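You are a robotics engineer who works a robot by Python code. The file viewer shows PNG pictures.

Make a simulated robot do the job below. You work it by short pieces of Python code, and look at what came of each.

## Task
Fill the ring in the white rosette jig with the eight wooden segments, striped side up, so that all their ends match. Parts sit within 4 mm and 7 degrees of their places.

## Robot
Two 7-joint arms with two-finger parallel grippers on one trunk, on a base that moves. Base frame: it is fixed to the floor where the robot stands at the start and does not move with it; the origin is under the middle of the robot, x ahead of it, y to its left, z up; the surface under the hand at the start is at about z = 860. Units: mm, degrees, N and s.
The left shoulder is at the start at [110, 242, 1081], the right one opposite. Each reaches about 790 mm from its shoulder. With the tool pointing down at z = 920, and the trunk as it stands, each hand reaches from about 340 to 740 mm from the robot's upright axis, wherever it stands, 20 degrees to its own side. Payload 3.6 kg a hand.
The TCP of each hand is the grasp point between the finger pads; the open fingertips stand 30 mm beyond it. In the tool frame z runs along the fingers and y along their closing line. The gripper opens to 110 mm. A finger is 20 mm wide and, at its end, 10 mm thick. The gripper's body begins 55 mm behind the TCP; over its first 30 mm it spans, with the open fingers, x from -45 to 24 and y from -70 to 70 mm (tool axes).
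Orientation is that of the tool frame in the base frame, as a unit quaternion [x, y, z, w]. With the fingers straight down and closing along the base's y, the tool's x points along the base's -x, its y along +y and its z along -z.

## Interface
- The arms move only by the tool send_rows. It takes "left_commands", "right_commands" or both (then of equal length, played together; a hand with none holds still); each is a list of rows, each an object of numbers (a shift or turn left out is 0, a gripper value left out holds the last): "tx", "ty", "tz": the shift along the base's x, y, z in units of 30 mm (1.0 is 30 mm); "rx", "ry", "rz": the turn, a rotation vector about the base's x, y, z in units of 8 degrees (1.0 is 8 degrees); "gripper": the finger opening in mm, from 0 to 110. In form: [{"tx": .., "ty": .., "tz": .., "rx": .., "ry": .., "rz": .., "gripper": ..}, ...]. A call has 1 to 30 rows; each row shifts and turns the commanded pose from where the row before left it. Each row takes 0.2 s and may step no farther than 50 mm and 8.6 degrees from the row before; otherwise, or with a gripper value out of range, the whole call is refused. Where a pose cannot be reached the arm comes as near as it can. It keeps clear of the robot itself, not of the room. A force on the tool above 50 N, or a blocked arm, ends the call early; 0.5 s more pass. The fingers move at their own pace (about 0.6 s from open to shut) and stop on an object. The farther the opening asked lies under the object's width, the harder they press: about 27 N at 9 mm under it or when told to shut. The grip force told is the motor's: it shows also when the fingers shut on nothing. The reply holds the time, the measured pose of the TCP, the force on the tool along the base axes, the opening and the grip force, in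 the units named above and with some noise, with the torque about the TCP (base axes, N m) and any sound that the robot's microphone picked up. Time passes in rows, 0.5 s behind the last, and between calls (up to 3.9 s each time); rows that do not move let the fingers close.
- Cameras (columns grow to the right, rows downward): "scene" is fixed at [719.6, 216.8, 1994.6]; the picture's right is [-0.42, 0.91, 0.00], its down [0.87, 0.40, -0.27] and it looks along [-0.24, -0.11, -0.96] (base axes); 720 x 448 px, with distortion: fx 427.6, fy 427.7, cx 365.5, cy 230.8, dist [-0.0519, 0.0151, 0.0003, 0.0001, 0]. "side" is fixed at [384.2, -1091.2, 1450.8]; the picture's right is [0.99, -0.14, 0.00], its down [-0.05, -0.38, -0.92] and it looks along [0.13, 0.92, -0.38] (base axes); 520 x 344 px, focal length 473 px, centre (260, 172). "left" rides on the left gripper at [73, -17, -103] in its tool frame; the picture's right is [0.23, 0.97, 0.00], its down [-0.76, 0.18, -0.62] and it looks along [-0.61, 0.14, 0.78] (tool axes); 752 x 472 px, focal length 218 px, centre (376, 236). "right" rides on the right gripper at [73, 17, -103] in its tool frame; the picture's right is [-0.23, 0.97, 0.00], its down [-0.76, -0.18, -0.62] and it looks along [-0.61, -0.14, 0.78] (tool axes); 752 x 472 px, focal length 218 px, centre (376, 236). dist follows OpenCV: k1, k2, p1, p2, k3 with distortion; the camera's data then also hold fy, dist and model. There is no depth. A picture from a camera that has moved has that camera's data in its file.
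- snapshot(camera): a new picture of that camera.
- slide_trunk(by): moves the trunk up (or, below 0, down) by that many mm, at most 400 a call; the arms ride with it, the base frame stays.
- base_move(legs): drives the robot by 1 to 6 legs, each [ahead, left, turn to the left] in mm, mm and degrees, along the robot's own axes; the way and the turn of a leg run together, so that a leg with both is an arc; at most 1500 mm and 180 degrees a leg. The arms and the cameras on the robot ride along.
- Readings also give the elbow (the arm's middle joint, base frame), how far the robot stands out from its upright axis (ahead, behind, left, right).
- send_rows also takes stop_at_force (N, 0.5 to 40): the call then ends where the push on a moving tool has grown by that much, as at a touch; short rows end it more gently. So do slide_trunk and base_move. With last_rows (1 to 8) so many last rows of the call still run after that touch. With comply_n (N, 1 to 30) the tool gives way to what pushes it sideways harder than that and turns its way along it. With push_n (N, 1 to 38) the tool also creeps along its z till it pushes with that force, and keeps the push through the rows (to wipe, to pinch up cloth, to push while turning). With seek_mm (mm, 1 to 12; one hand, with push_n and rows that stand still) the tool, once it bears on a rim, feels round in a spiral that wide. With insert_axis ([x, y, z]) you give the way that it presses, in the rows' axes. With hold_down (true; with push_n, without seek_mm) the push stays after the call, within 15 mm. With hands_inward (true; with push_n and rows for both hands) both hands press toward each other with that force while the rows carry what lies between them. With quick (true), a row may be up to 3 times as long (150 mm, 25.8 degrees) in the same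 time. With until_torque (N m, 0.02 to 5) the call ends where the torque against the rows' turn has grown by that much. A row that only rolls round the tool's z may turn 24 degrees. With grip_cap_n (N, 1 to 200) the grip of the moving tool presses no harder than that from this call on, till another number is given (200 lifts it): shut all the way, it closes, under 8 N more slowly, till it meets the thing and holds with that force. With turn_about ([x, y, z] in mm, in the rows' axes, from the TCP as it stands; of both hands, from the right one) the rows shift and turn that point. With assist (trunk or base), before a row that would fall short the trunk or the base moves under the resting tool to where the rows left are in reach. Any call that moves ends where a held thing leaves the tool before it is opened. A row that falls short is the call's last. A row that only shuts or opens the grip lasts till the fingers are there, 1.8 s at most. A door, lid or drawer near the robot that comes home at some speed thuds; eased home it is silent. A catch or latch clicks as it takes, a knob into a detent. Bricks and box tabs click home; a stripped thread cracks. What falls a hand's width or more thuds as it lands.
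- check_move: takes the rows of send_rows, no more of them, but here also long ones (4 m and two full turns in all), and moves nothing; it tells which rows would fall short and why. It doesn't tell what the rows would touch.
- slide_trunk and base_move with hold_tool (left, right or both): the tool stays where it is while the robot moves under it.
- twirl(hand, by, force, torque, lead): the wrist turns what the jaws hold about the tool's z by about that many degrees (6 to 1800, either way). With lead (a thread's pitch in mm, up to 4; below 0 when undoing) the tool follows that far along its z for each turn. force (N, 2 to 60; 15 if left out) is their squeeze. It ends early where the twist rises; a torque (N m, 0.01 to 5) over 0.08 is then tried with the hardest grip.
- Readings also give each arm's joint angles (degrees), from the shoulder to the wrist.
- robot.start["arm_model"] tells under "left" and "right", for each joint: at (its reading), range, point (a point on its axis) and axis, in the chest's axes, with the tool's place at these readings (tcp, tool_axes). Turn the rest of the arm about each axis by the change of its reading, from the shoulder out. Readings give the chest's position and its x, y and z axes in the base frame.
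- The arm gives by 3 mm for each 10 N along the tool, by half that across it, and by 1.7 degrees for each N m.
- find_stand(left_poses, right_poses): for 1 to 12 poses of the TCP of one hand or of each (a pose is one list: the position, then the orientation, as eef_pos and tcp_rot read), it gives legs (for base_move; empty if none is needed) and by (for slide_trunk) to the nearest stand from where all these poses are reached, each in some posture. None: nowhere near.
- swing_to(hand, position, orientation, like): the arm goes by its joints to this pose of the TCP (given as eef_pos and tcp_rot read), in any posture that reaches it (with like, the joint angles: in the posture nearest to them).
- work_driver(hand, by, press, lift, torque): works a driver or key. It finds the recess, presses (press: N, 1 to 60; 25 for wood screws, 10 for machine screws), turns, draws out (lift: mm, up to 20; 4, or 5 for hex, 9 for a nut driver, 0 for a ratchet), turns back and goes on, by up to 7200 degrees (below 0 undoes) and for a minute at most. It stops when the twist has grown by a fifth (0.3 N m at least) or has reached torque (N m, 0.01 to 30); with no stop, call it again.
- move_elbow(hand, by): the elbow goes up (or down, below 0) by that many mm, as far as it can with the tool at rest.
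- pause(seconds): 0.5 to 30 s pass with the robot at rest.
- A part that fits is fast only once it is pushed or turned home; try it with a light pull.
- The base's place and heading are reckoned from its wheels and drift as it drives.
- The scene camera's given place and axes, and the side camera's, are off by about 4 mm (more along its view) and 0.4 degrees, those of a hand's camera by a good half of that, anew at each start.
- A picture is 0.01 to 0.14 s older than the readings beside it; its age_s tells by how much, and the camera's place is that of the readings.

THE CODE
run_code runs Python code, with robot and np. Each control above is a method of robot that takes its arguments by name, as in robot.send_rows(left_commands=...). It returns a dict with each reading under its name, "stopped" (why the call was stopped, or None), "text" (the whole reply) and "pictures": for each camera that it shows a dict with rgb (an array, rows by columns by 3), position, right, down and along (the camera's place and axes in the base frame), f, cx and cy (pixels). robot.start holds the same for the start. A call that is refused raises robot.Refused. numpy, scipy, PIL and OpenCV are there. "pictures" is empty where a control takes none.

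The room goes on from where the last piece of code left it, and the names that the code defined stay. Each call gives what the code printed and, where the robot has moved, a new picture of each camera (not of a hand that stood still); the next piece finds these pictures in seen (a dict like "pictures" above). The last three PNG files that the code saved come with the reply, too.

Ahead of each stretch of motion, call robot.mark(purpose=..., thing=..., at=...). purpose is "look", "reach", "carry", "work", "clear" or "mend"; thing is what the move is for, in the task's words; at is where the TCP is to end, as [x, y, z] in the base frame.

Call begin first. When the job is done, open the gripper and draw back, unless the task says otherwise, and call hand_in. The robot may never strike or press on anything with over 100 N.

Request:
begin()

```text
The code runs in /workdir/runs/start0.
time_s: 0.0
left_eef_pos: [519.0, 247.2, 1106.2]
left_tcp_rot: [0.0, 1.0, 0.0, 0.001]
left_ft_force: [0.8, -0.1, 0.4]
left_torque: [0.02, 0.0, 0.01]
left_finger_gap: 109.9
left_gripper_force: 0.0
left_joint angles: [138.3, 43.9, -98.4, 91.4, 162.8, -131.6, 97.0]
left_elbow: [314.2, 436.0, 1214.8]
right_eef_pos: [393.4, -123.6, 1165.0]
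right_tcp_rot: [-0.001, 1.0, -0.001, 0.0]
right_ft_force: [-0.4, 0.4, 0.3]
right_torque: [0.01, 0.01, 0.0]
right_finger_gap: 109.9
right_gripper_force: 0.1
right_joint angles: [149.3, 33.2, -90.5, 105.2, -92.7, 128.0, -149.0]
right_elbow: [311.5, -387.3, 1277.6]
trunk travel left (down, up): [-199.0, 564.0]
robot x, y, heading: [-0.9, 1.2, -0.1]
stands out: [572.0, 272.0, 508.0, 447.0]
chest position: [92.6, -0.4, 1086.0]
chest axes: [[0.9674, 0.0, -0.2534], [0.0, 1.0, -0.0001], [0.2534, 0.0, 0.9674]]
at 0 s; pictures: scene, right, left, side
```

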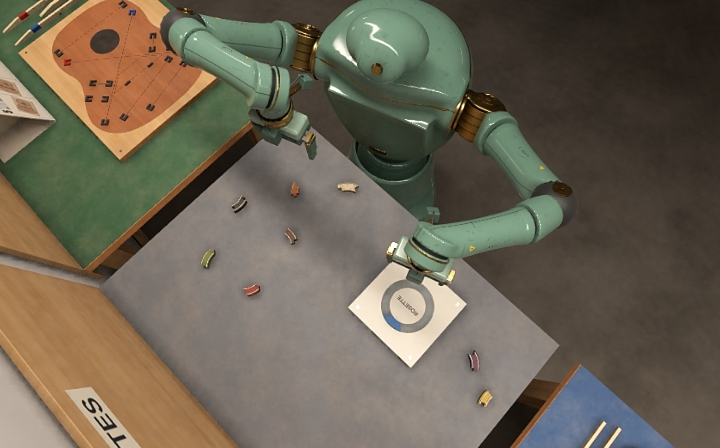

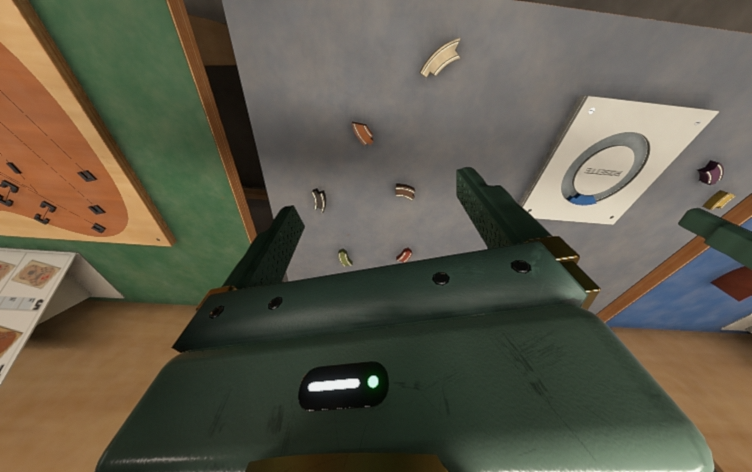

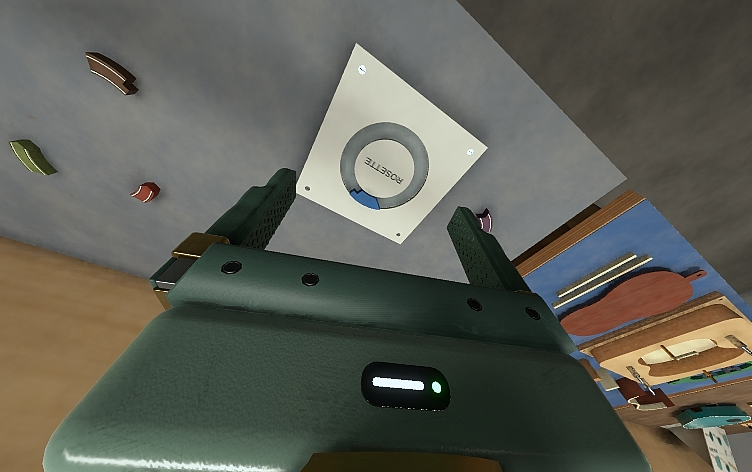

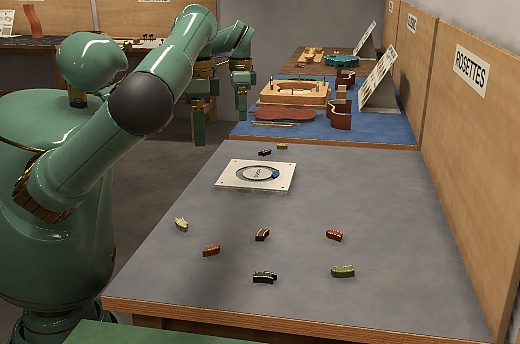

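```python
from PIL import Image
import cv2, os
print(robot.start.keys())
P=robot.start['pictures']
for k,v in P.items():
    print(k,{a:(b if a!='rgb' else b.shape) for a,b in v.items()})
    Image.fromarray(v['rgb']).save(f'start_{k}.png')
print(robot.start['arm_model'])
def crop(img,box,s,name=None):
    im=Image.fromarray(img).crop(box); im=im.resize((int(im.width*s),int(im.height*s)),Image.BICUBIC)
    if name: im.save(name)
    return im
crop(P['scene']['rgb'],(180,160,520,430),4,'a.png')
crop(P['left']['rgb'],(280,30,520,260),5,'b.png')
crop(P['right']['rgb'],(290,20,490,280),5,'c.png')
```

```text
dict_keys(['stopped', 'text', 'time_s', 'left_eef_pos', 'left_tcp_rot', 'left_ft_force', 'left_torque', 'left_finger_gap', 'left_gripper_force', 'left_joint angles', 'left_elbow', 'right_eef_pos', 'right_tcp_rot', 'right_ft_force', 'right_torque', 'right_finger_gap', 'right_gripper_force', 'right_joint angles', 'right_elbow', 'trunk travel left (down, up)', 'robot x, y, heading', 'stands out', 'chest position', 'chest axes', 'pictures', 'arm_model'])
scene {'position': array([ 719.6,  216.8, 1994.6]), 'right': array([-0.4202,  0.9074,  0.    ]), 'down': array([ 0.874 ,  0.4048, -0.2688]), 'along': array([-0.244 , -0.113 , -0.9632]), 'f': 427.6, 'cx': 365.5, 'cy': 230.8, 'fy': 427.7, 'dist': array([-0.0519,  0.0151,  0.0003,  0.0001,  0.    ]), 'model': 'radial', 'age_s': 0.037, 'rgb': (448, 720, 3)}
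right {'position': array([ 320.1, -104.8, 1267.1]), 'right': array([0.2277, 0.9738, 0.0017]), 'down': array([ 0.7623, -0.1793,  0.6219]), 'along': array([ 0.6059, -0.1403, -0.7831]), 'f': 218.5, 'cx': 376.0, 'cy': 236.0, 'age_s': 0.047, 'rgb': (472, 752, 3)}
left {'position': array([ 446.9,  230.3, 1208.6]), 'right': array([-2.281e-01,  9.737e-01, -3.000e-04]), 'down': array([0.7622, 0.1787, 0.6222]), 'along': array([ 0.6058,  0.1417, -0.7829]), 'f': 218.5, 'cx': 376.0, 'cy': 236.0, 'age_s': 0.046, 'rgb': (472, 752, 3)}
side {'position': array([  384.2, -1091.2,  1450.8]), 'right': array([ 0.9898, -0.1423,  0.    ]), 'down': array([-0.0542, -0.3771, -0.9246]), 'along': array([ 0.1316,  0.9152, -0.381 ]), 'f': 472.6, 'cx': 260.0, 'cy': 172.0, 'age_s': 0.03, 'rgb': (344, 520, 3)}
{'left': {'at': [138.3, 43.91, -98.45, 91.4, 162.83, -131.64, 96.96], 'range': [[-66.0, 170.0], [-23.0, 147.0], [-147.0, 147.0], [2.0, 144.0], [-164.0, 164.0], [-164.0, 164.0], [-172.0, 172.0]], 'point': [[19.3, 173.6, 0.1], [19.3, 241.7, 0.1], [64.1, 306.6, 50.5], [185.2, 437.3, 180.2], [250.6, 389.8, 233.1], [359.1, 246.9, 311.8], [373.0, 246.9, 258.6]], 'axis': [[0.0, -1.0, 0.0], [-0.747, 0.0, 0.6648], [-0.4789, -0.6936, -0.5382], [0.6711, 0.1059, -0.7337], [-0.554, 0.7293, -0.4015], [-0.9583, 0.1043, 0.2661], [-0.2534, 0.0, 0.9674]], 'slides': [False, False, False, False, False, False, False], 'tcp': [407.2, 246.9, 128.0], 'tool_axes': [[-0.9674, -0.0008, -0.2534], [-0.0007, 1.0, -0.0002], [0.2534, 0.0, -0.9674]]}, 'right': {'at': [149.26, 33.17, -90.46, 105.21, -92.68, 127.96, -149.0], 'range': [[-66.0, 170.0], [-23.0, 147.0], [-147.0, 147.0], [2.0, 144.0], [-164.0, 164.0], [-164.0, 164.0], [-172.0, 172.0]], 'point': [[19.3, -173.7, 0.1], [19.3, -241.8, 0.1], [59.3, -293.0, 67.5], [161.0, -388.1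, 238.3], [190.3, -309.4, 286.2], [222.4, -123.1, 337.3], [236.4, -123.1, 284.1]], 'axis': [[0.0, -1.0, 0.0], [0.8598, 0.0, -0.5107], [0.4275, -0.5471, 0.7197], [-0.8575, 0.0066, 0.5144], [0.164, 0.9512, 0.2612], [-0.305, 0.7422, -0.5967], [0.253, 0.0001, -0.9675]], 'slides': [False, False, False, False, False, False, False], 'tcp': [270.5, -123.1, 153.5], 'tool_axes': [[-0.9675, -0.0002, -0.253], [-0.0002, 1.0, 0.0], [0.253, 0.0001, -0.9675]]}}
at 0 s; pictures: a.png, b.png, c.png
```

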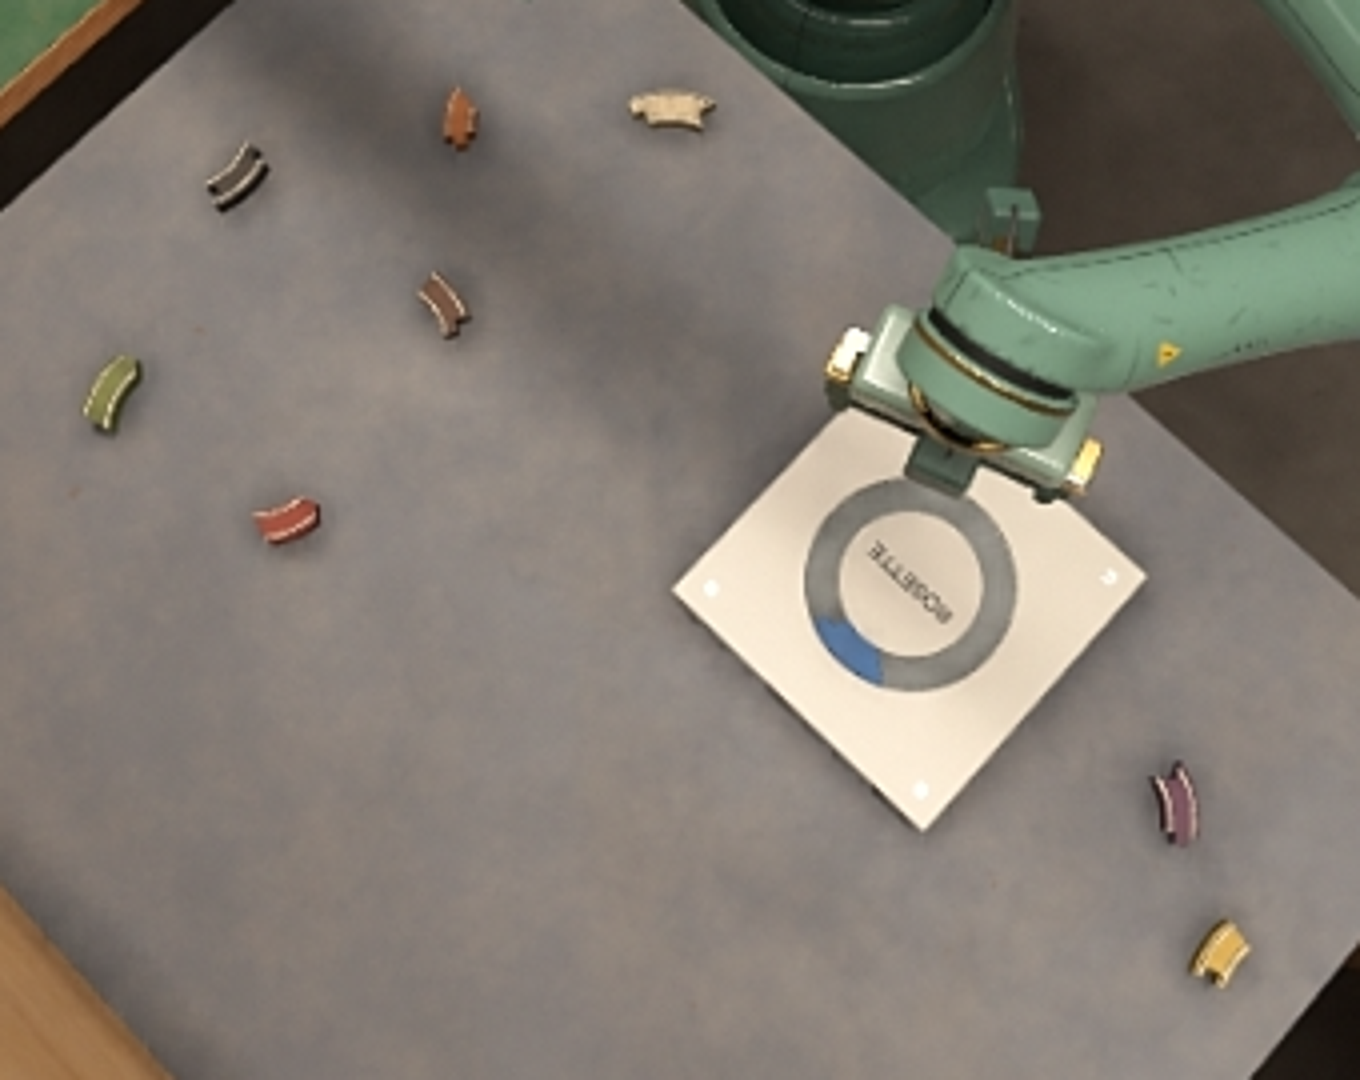

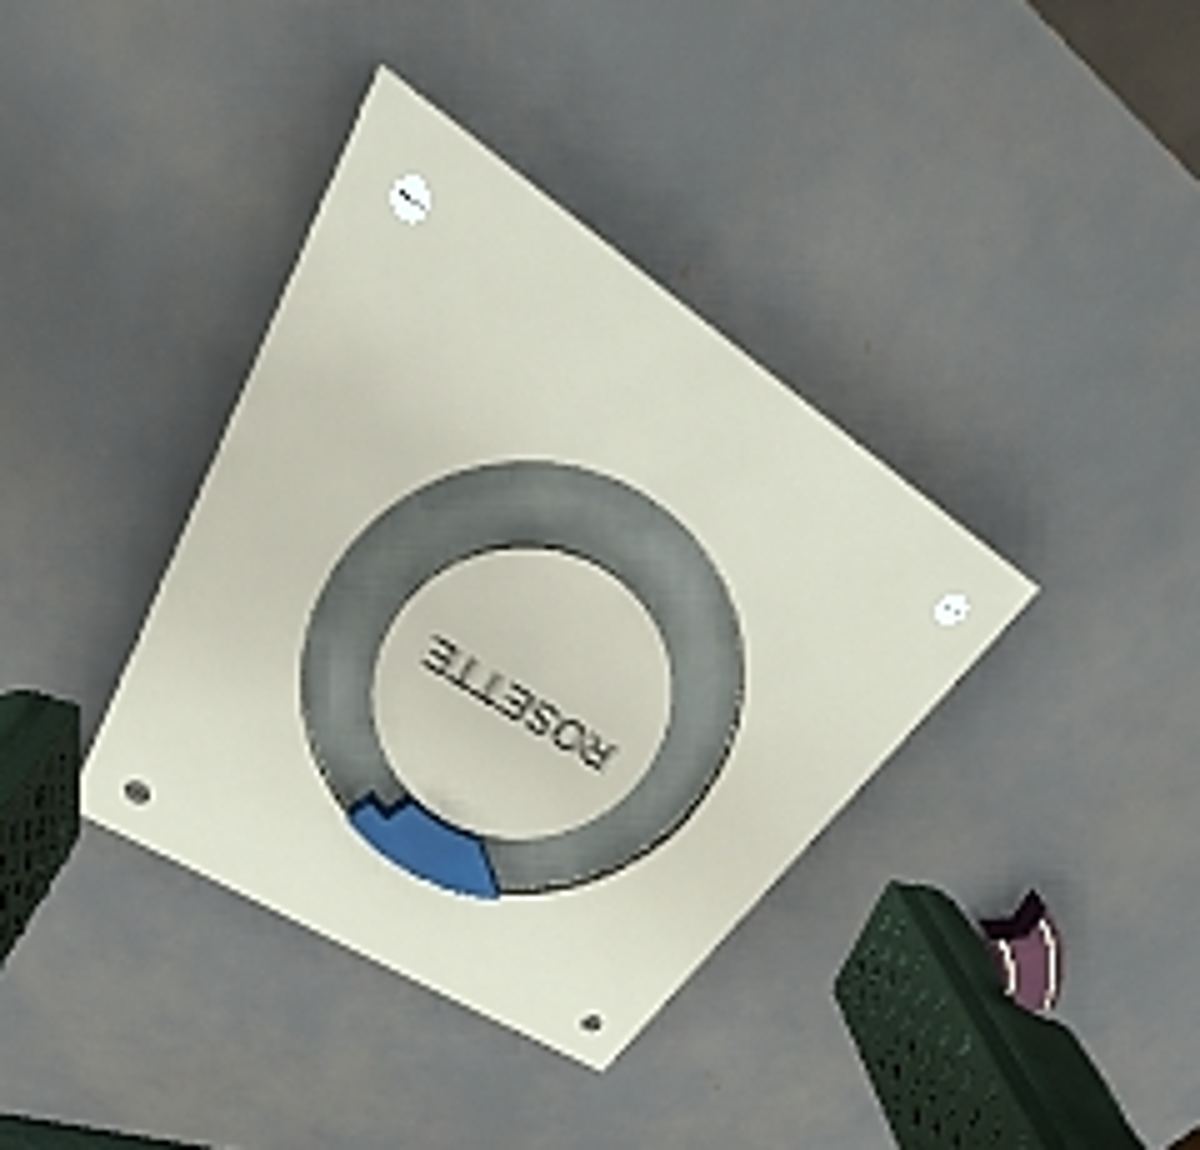

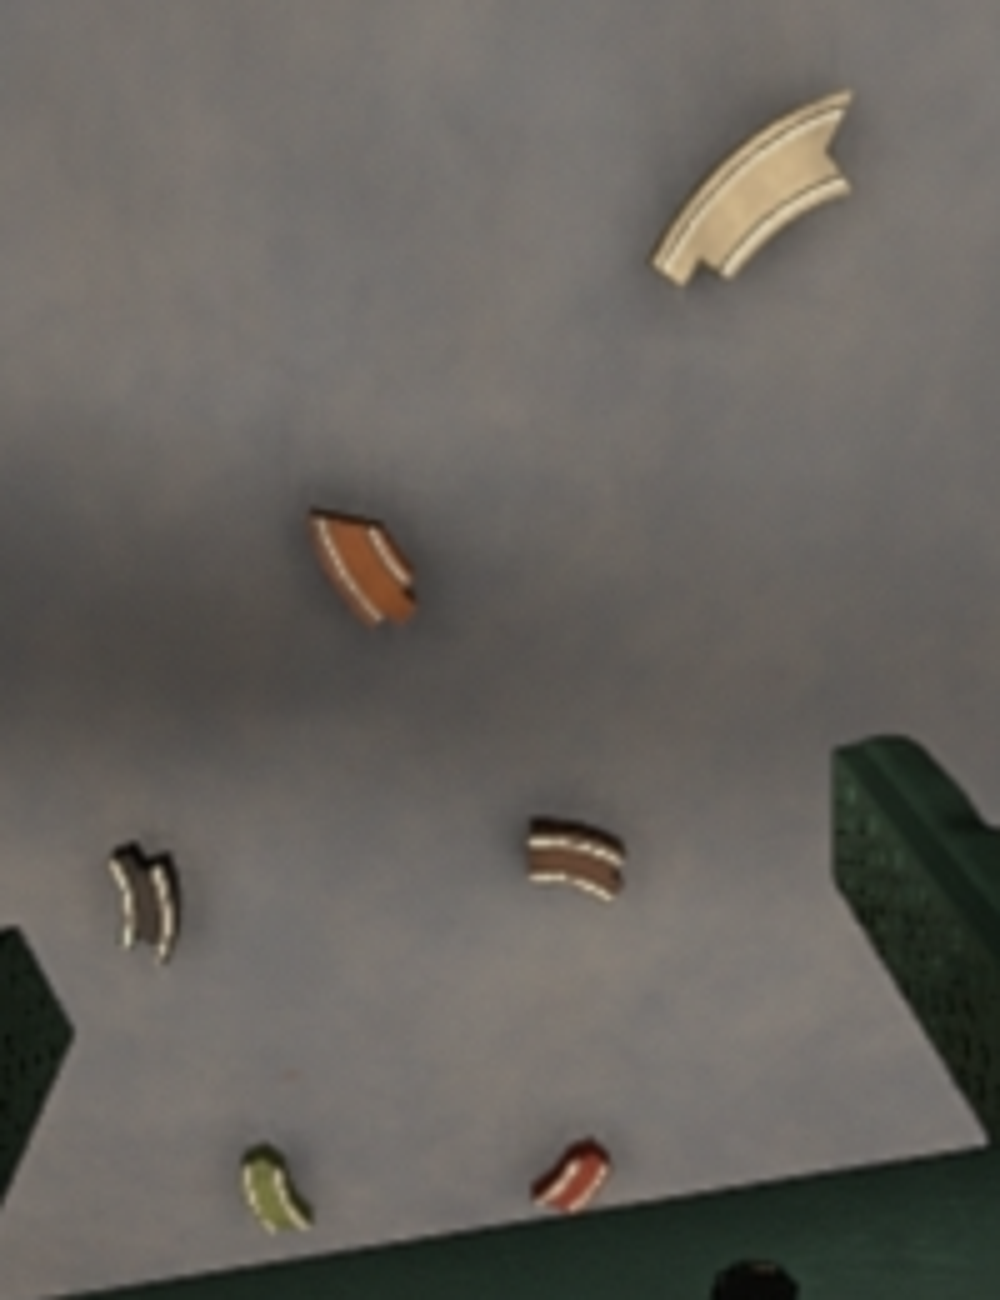

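```python
from scipy.spatial.transform import Rotation as Rot
def proj(c,X):
    X=np.asarray(X,float); d=X-c['position']
    x=d@c['right']; y=d@c['down']; z=d@c['along']
    x=x/z; y=y/z
    if 'dist' in c:
        k1,k2,p1,p2,k3=c['dist']; r2=x*x+y*y; s=1+k1*r2+k2*r2*r2+k3*r2**3
        x,y=x*s+2*p1*x*y+p2*(r2+2*x*x), y*s+p1*(r2+2*y*y)+2*p2*x*y
    return np.stack([c['cx']+c['f']*x,c['cy']+c.get('fy',c['f'])*y],-1)
def ray(c,uv):
    uv=np.asarray(uv,float)
    x=(uv[...,0]-c['cx'])/c['f']; y=(uv[...,1]-c['cy'])/c.get('fy',c['f'])
    if 'dist' in c:
        k1,k2,p1,p2,k3=c['dist']; x0,y0=x,y
        for _ in range(12):
            r2=x*x+y*y; s=1+k1*r2+k2*r2*r2+k3*r2**3
            x,y=(x0-2*p1*x*y-p2*(r2+2*x*x))/s,(y0-p1*(r2+2*y*y)-2*p2*x*y)/s
    M=np.linalg.inv(np.array([c['right'],c['down'],c['along']]))
    return np.stack([x,y,np.ones_like(x)],-1)@M.T
def unproj(c,uv,z):
    d=ray(c,uv); t=(z-c['position'][2])/d[...,2]
    return c['position']+d*t[...,None]
def tri(obs):
    A=np.zeros((3,3));b=np.zeros(3)
    for c,uv in obs:
        d=ray(c,uv); d/=np.linalg.norm(d); M=np.eye(3)-np.outer(d,d); A+=M; b+=M@c['position']
    X=np.linalg.solve(A,b)
    return X,[np.round(proj(c,X)-uv,1) for c,uv in obs]
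def ortho(c,cen,z,half,s,interp=cv2.INTER_CUBIC):
    # up in picture = +x, left = +y
    n=int(2*half*s); g=(np.arange(n)+.5)/s-half
    U,V=np.meshgrid(g,g)
    X=np.stack([cen[0]-V,cen[1]-U,np.full_like(U,z)],-1)
    uv=proj(c,X).astype(np.float32)
    return cv2.remap(c['rgb'],uv[...,0],uv[...,1],interp)
def avg(cam,n=8):
    ims=[]
    for i in range(n):
        r=robot.snapshot(camera=cam); c=r['pictures'][cam]; ims.append(c)
    c=dict(ims[-1]); c['rgb']=np.mean([i['rgb'].astype(np.float32) for i in ims],0).round().astype(np.uint8)
    for k in ['position','right','down','along']: c[k]=np.mean([i[k] for i in ims],0)
    c['t']=r.get('time_s')
    return c
r=robot.snapshot(camera='scene'); print(r['text'])
S0={k:avg(k,8) for k in ['scene','side','left','right']}
print(S0['right']['t'])
for k in S0: print(k,S0[k]['position'],S0[k]['along'])
pix={'cream':(347.5,187),'orange':(295,189.5),'black':(239,204),'brown':(290.5,236),'green':(207.5,258),'red':(251.5,289.5),'purple':(474,360.5),'yellow':(485,398)}
for k,v in pix.items(): print(k,unproj(S0['scene'],np.array(v),875).round(1))
print(unproj(S0['scene'],np.array([407.3,305.6]),872))
crop(S0['side']['rgb'],(160,130,380,300),6,'a.png')
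```

```text
taken
None
scene [ 719.6  216.8 1994.6] [-0.244  -0.113  -0.9632]
side [  384.2 -1091.2  1450.8] [ 0.1316  0.9152 -0.381 ]
left [ 446.9  230.3 1208.6] [ 0.6058  0.1417 -0.7829]
right [ 320.1 -104.8 1267.1] [ 0.6059 -0.1403 -0.7831]
cream [341.7 -13.7 875. ]
orange [ 410.1 -144.   875. ]
black [ 513.7 -266.2  875. ]
brown [534.9 -93.  875. ]
green [ 683.6 -268.3  875. ]
red [ 707.4 -119.2  875. ]
purple [629.3 476.8 875. ]
yellow [701.6 534.5 875. ]
[573.00152022 268.84890939 872.        ]
at 0 s; pictures: a.png
```

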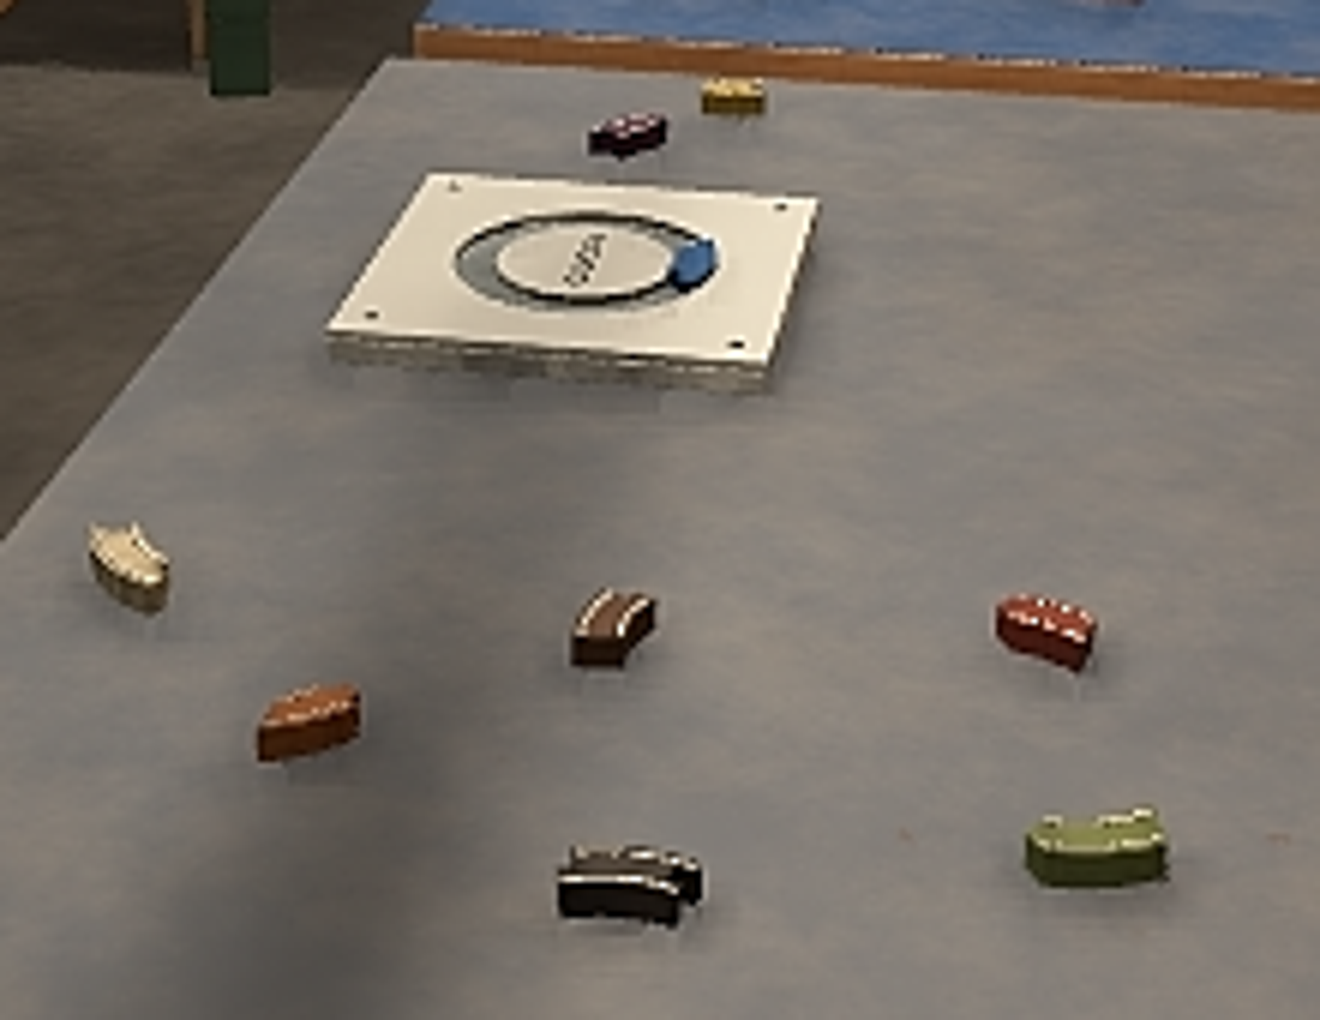

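```python
def cp(box,s,p): return np.array([box[0]+p[0]/s-0.5,box[1]+p[1]/s-0.5])
bs=(180,160);bl=(280,30);bd=(160,130)
cor={
 'near-right':[(S0['left'],cp(bl,5,(381,64))),(S0['side'],cp(bd,6,(325,332))),(S0['right'],np.array([585,96.]))],
 'near-left':[(S0['left'],cp(bl,5,(1041,589))),(S0['side'],cp(bd,6,(429,174))),(S0['scene'],cp(bs,4,(1148,576))),(S0['right'],np.array([719,111.]))],
 'far-left':[(S0['left'],cp(bl,5,(604,1071))),(S0['side'],cp(bd,6,(820,199))),(S0['scene'],cp(bs,4,(924,832))),(S0['right'],np.array([612,224.]))],
 'far-right':[(S0['side'],cp(bd,6,(768,363))),(S0['scene'],cp(bs,4,(672,590)))]}
for k,o in cor.items(): print(k,tri(o))
pos0={k:unproj(S0['scene'],np.array(v),875) for k,v in pix.items()}
pos0['blue']=unproj(S0['scene'],np.array([392.,322]),878)
from PIL import ImageDraw
def sheet(ims,cols,name,labels=None):
    h,w=ims[0].shape[:2]; rows=-(-len(ims)//cols)
    out=Image.new('RGB',(w*cols,h*rows)); d=ImageDraw.Draw(out)
    for i,im in enumerate(ims):
        out.paste(Image.fromarray(im),(w*(i%cols),h*(i//cols)))
        if labels: d.text((w*(i%cols)+4,h*(i//cols)+4),labels[i],fill=(255,255,0))
    out.save(name)
for cam,fn in [('scene','a.png'),('right','b.png'),('left','c.png')]:
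    sheet([ortho(S0[cam],p,876,42,5) for p in pos0.values()],3,fn,[k+' '+cam for k in pos0])
```

```text
near-right (array([432.52366739, 201.40849429, 875.80358302]), [array([-1.5, -3.1]), array([0.7, 1.1]), array([ 3.9, -0.1])])
near-left (array([502.40038866, 407.61007698, 880.01896697]), [array([-1. , -1.5]), array([0.6, 0.6]), array([ 0.9, -0.6]), array([2.2, 1.2])])
far-left (array([710.48017864, 338.98367262, 878.58359666]), [array([-1.2, -0.1]), array([-0.2,  0.9]), array([ 0.9, -0.1]), array([1.6, 1.2])])
far-right (array([641.26632876, 130.04847642, 881.17710084]), [array([0.4, 0. ]), array([ 0.2, -0.3])])
at 0 s; pictures: a.png, b.png, c.png
```

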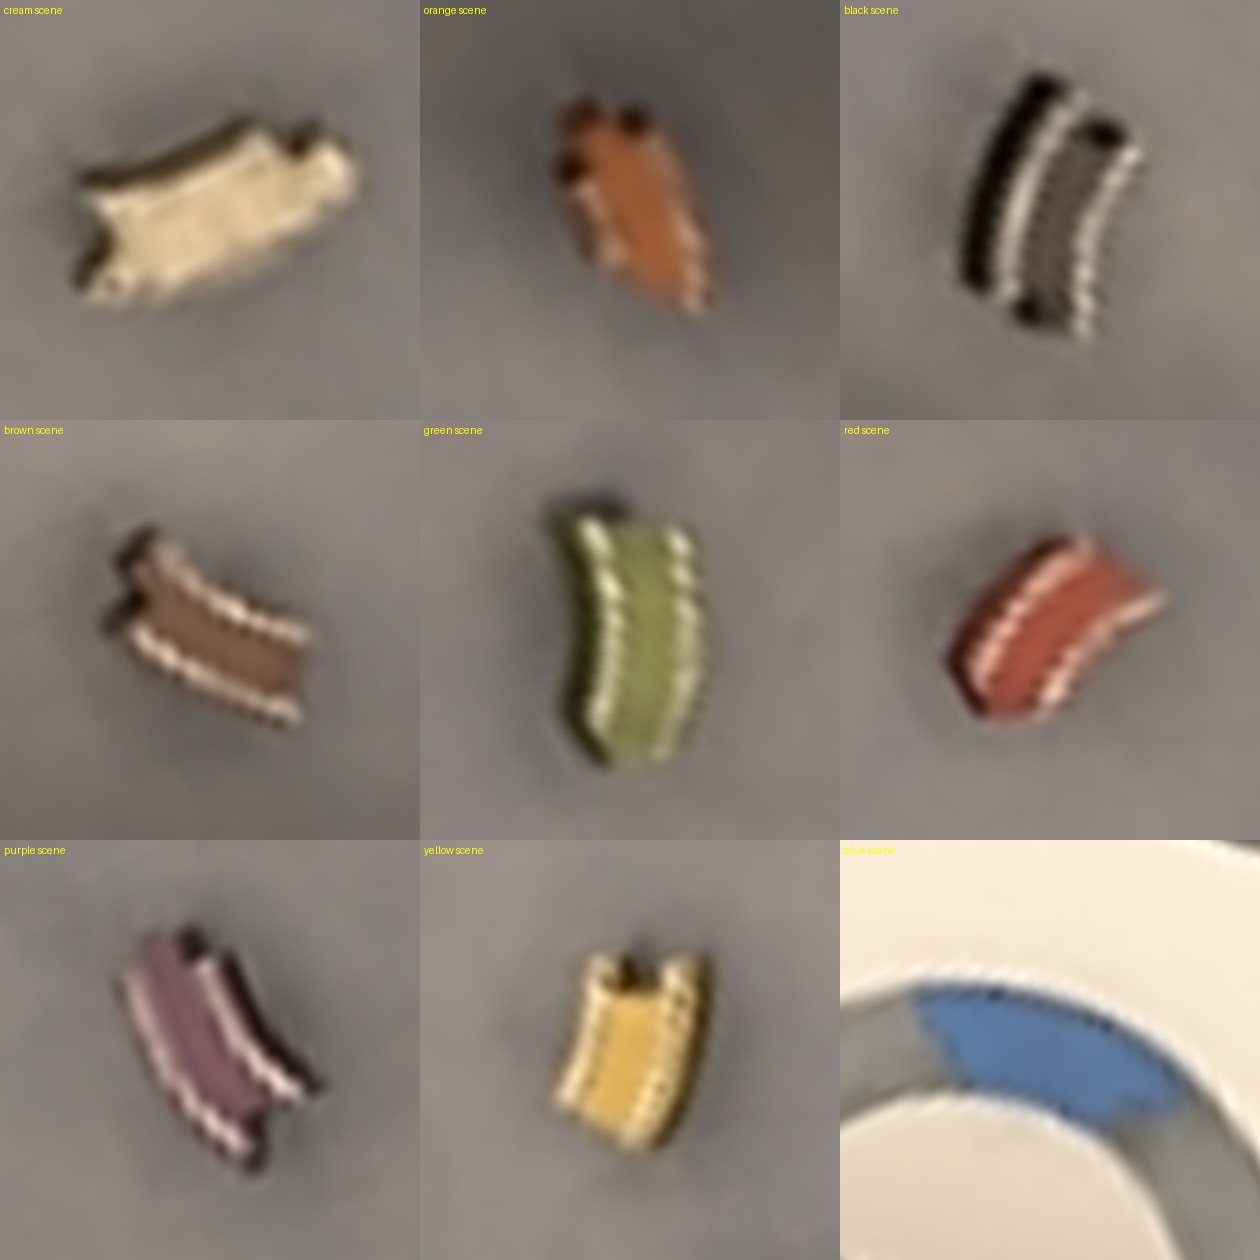

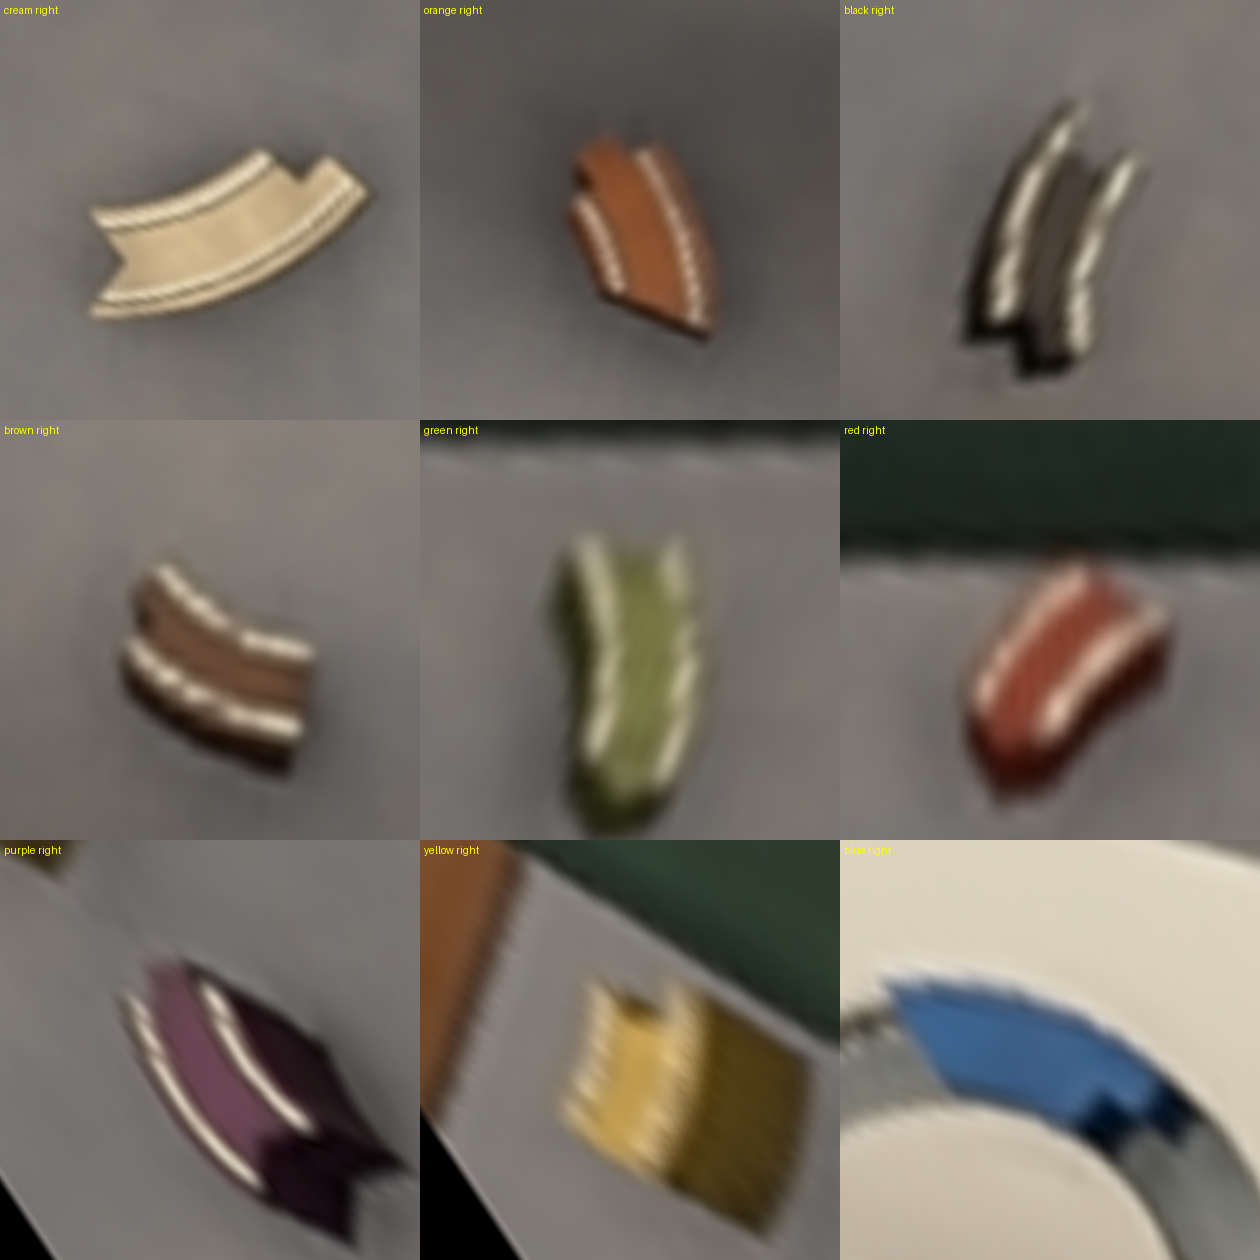

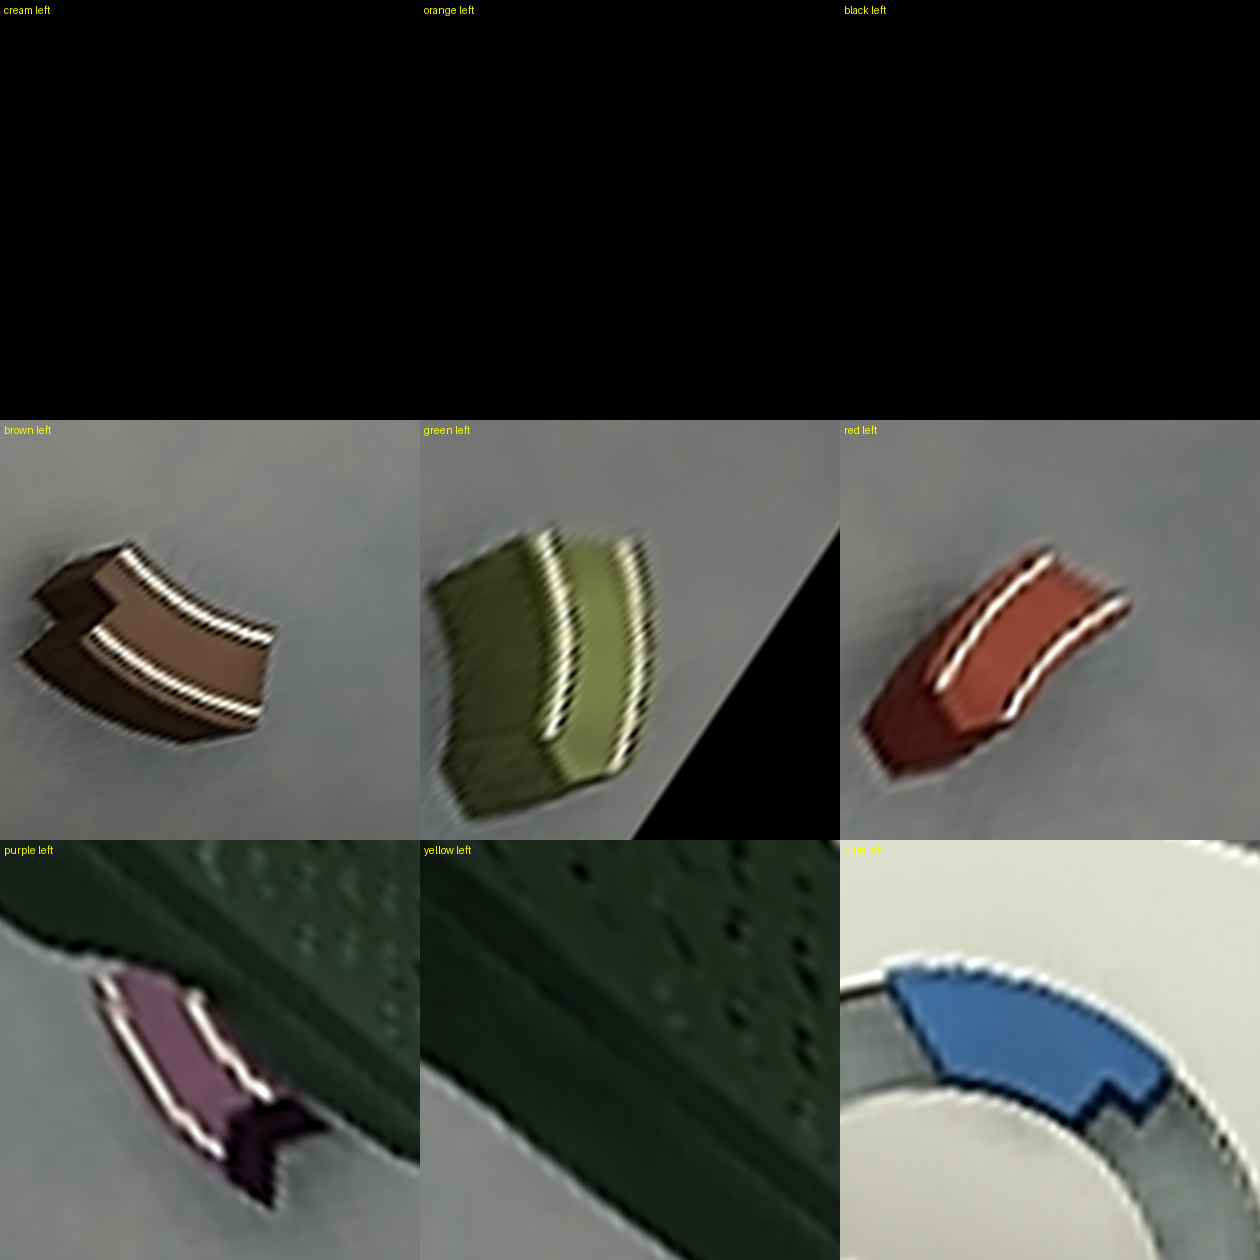

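```python
c=S0['scene']
for p in [(559,346),(420,221),(350,160),(320,135),(101,287),(250,150),(492,447),(225,447)]: print(p,unproj(c,np.array(p,float),860).round(0))
Image.fromarray(ortho(S0['left'],(572,270),879,85,7)).save('a.png')
def quat(psi):
    return (Rot.from_euler('z',psi,degrees=True)*Rot.from_quat([0,1,0,0])).as_quat().tolist()
phi0=dict(cream=199,orange=-68,black=75,brown=150,green=-90,red=50,purple=120,yellow=-100)
tg0=dict(red=20,cream=62,brown=104,yellow=138,purple=175,green=218,orange=260,black=298)
C0=np.array([572,270.])
def pp(k,z=905): return [pos0[k][0],pos0[k][1],z]+quat(phi0[k]+90)
def tp(k,z=915):
    a=np.radians(tg0[k]); return [C0[0]+60*np.cos(a),C0[1]+60*np.sin(a),z]+quat(tg0[k]+90)
Rk=['red','cream','brown','green','orange','black']; Lk=['yellow','purple']
def fs(L,R):
    kw={}
    if L: kw['left_poses']=[list(map(float,p)) for p in L]
    if R: kw['right_poses']=[list(map(float,p)) for p in R]
    r=robot.find_stand(**kw); print(r['text'] if r else r)
fs([f(k) for k in Lk for f in (pp,tp)],[f(k) for k in Rk for f in (pp,tp)])
fs([f(k) for k in Lk for f in (pp,tp)],None)
fs(None,[f(k) for k in Rk for f in (pp,tp)])
crop(S0['side']['rgb'],(0,100,260,344),4,'b.png')
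```

```text
(559, 346) [503. 670. 860.]
(420, 221) [343. 209. 860.]
(350, 160) [258. -46. 860.]
(320, 135) [ 223. -161.  860.]
(101, 287) [ 876. -500.  860.]
(250, 150) [ 352. -326.  860.]
(492, 447) [801. 596. 860.]
(225, 447) [1076.    2.  860.]
legs: None
by: None
legs: [[75.0, 150.0, 0.0], [0.0, 0.0, -15.0]]
by: 0.0
legs: [[150.0, 75.0, 0.0], [0.0, 0.0, 60.0]]
by: 300.0
at 0 s; pictures: scene, side, a.png, b.png
```

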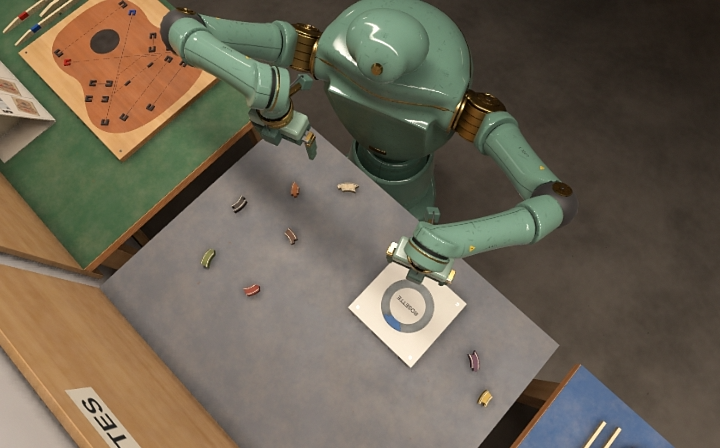

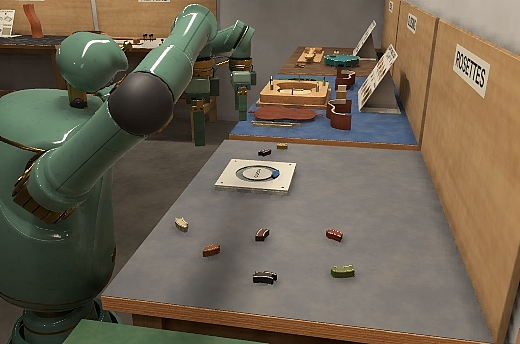

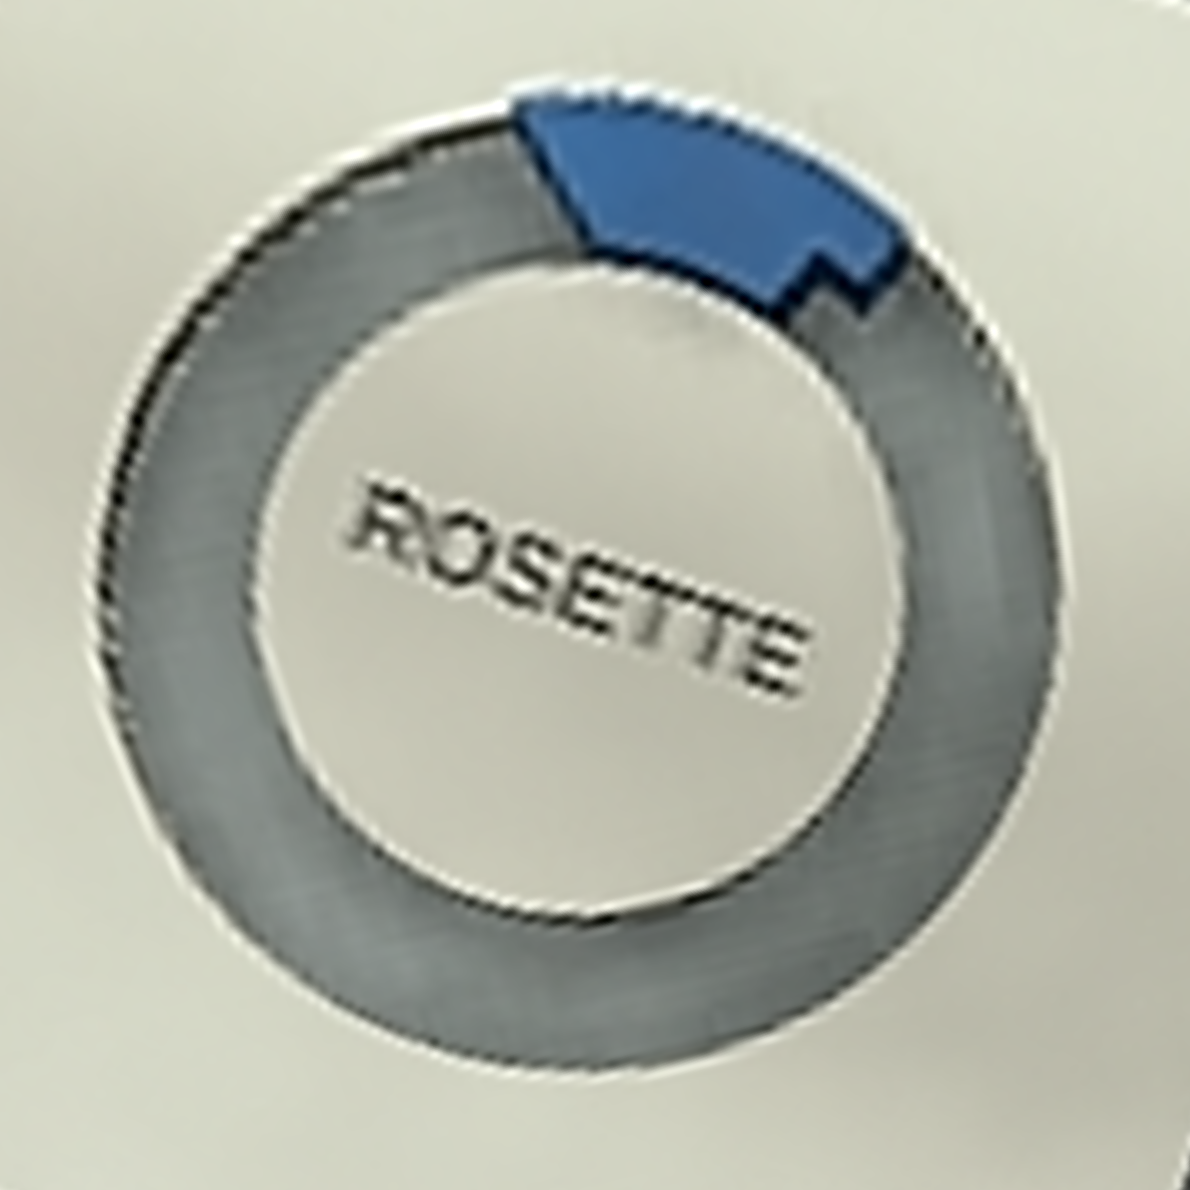

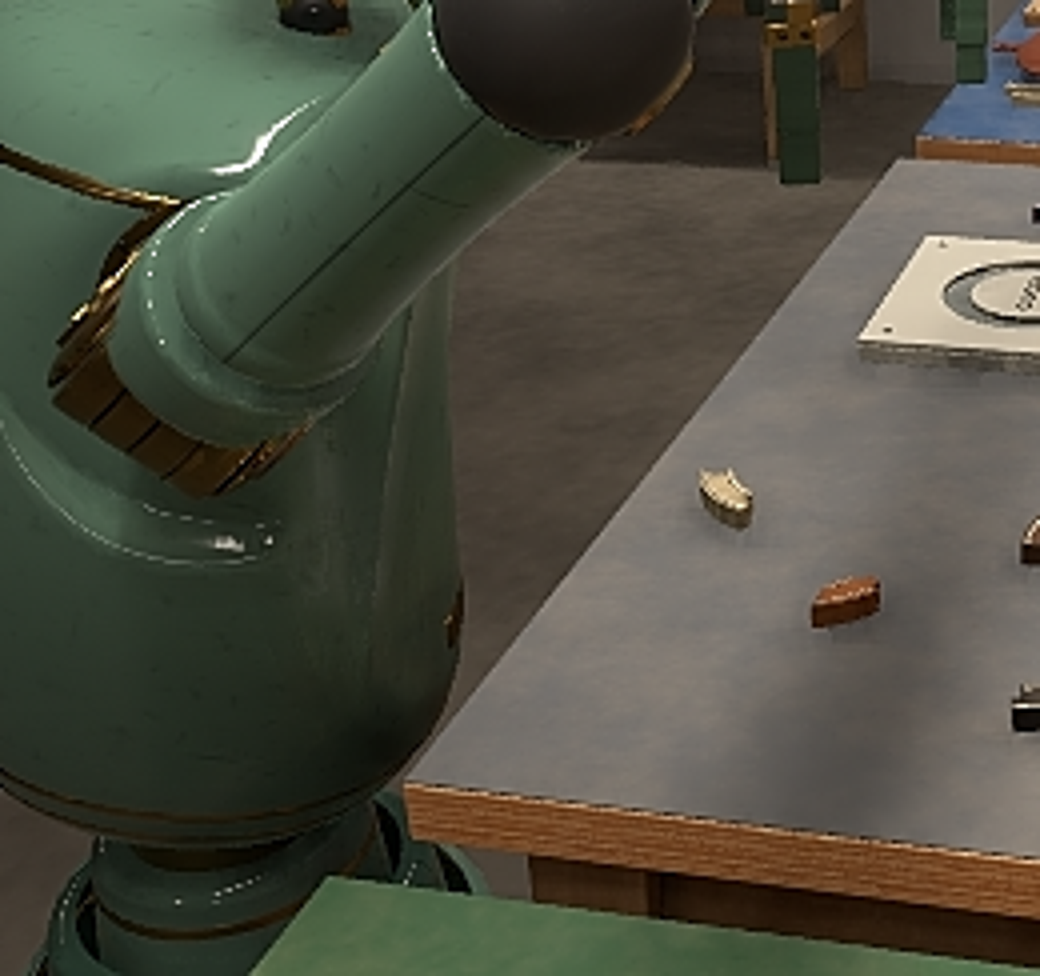

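```python
c=S0['side']
for p in [(115,255),(113,200),(112,275),(103,290),(95,298)]:
    d=ray(c,np.array(p,float)); t=(0-c['position'][1])/d[1]; print(p,(c['position']+d*t).round(0))
for v0 in (260,300):
    sh=np.array([.319*v0,.948*v0,0,0,0,0,0])
    print('v0',v0)
    for k in Rk:
        r=robot.find_stand(right_poses=[(np.array(f(k,z))-sh).tolist() for f in (pp,tp) for z in (897,960)]); print(k,r['legs'],r['by'])
    for k in Lk+['cream']:
        r=robot.find_stand(left_poses=[(np.array(f(k,z))-sh).tolist() for f in (pp,tp) for z in (897,960)]); print('L',k,r['legs'],r['by'])
```

```text
(115, 255) [162.   0. 787.]
(113, 200) [175.   0. 943.]
(112, 275) [148.   0. 727.]
(103, 290) [119.   0. 682.]
(95, 298) [ 96.   0. 659.]
v0 260
red [[0.0, 0.0, 15.0]] 0.0
cream [[0.0, 150.0, 0.0]] 100.0
brown [] -100.0
green [[0.0, -75.0, 0.0], [0.0, 0.0, 30.0]] 0.0
orange [] 0.0
black [] 0.0
L yellow [[0.0, 0.0, -15.0]] 0.0
L purple [] 0.0
L cream [[0.0, -75.0, 0.0]] 100.0
v0 300
red [[0.0, 0.0, 15.0]] 0.0
cream [[0.0, 150.0, 0.0]] 0.0
brown [] 0.0
green [[0.0, -75.0, 0.0], [0.0, 0.0, 15.0]] 0.0
orange [] 0.0
black [] 0.0
L yellow [] -100.0
L purple [] 0.0
L cream [[-75.0, -150.0, 0.0]] 0.0
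at 0 s; pictures: scene, side
```

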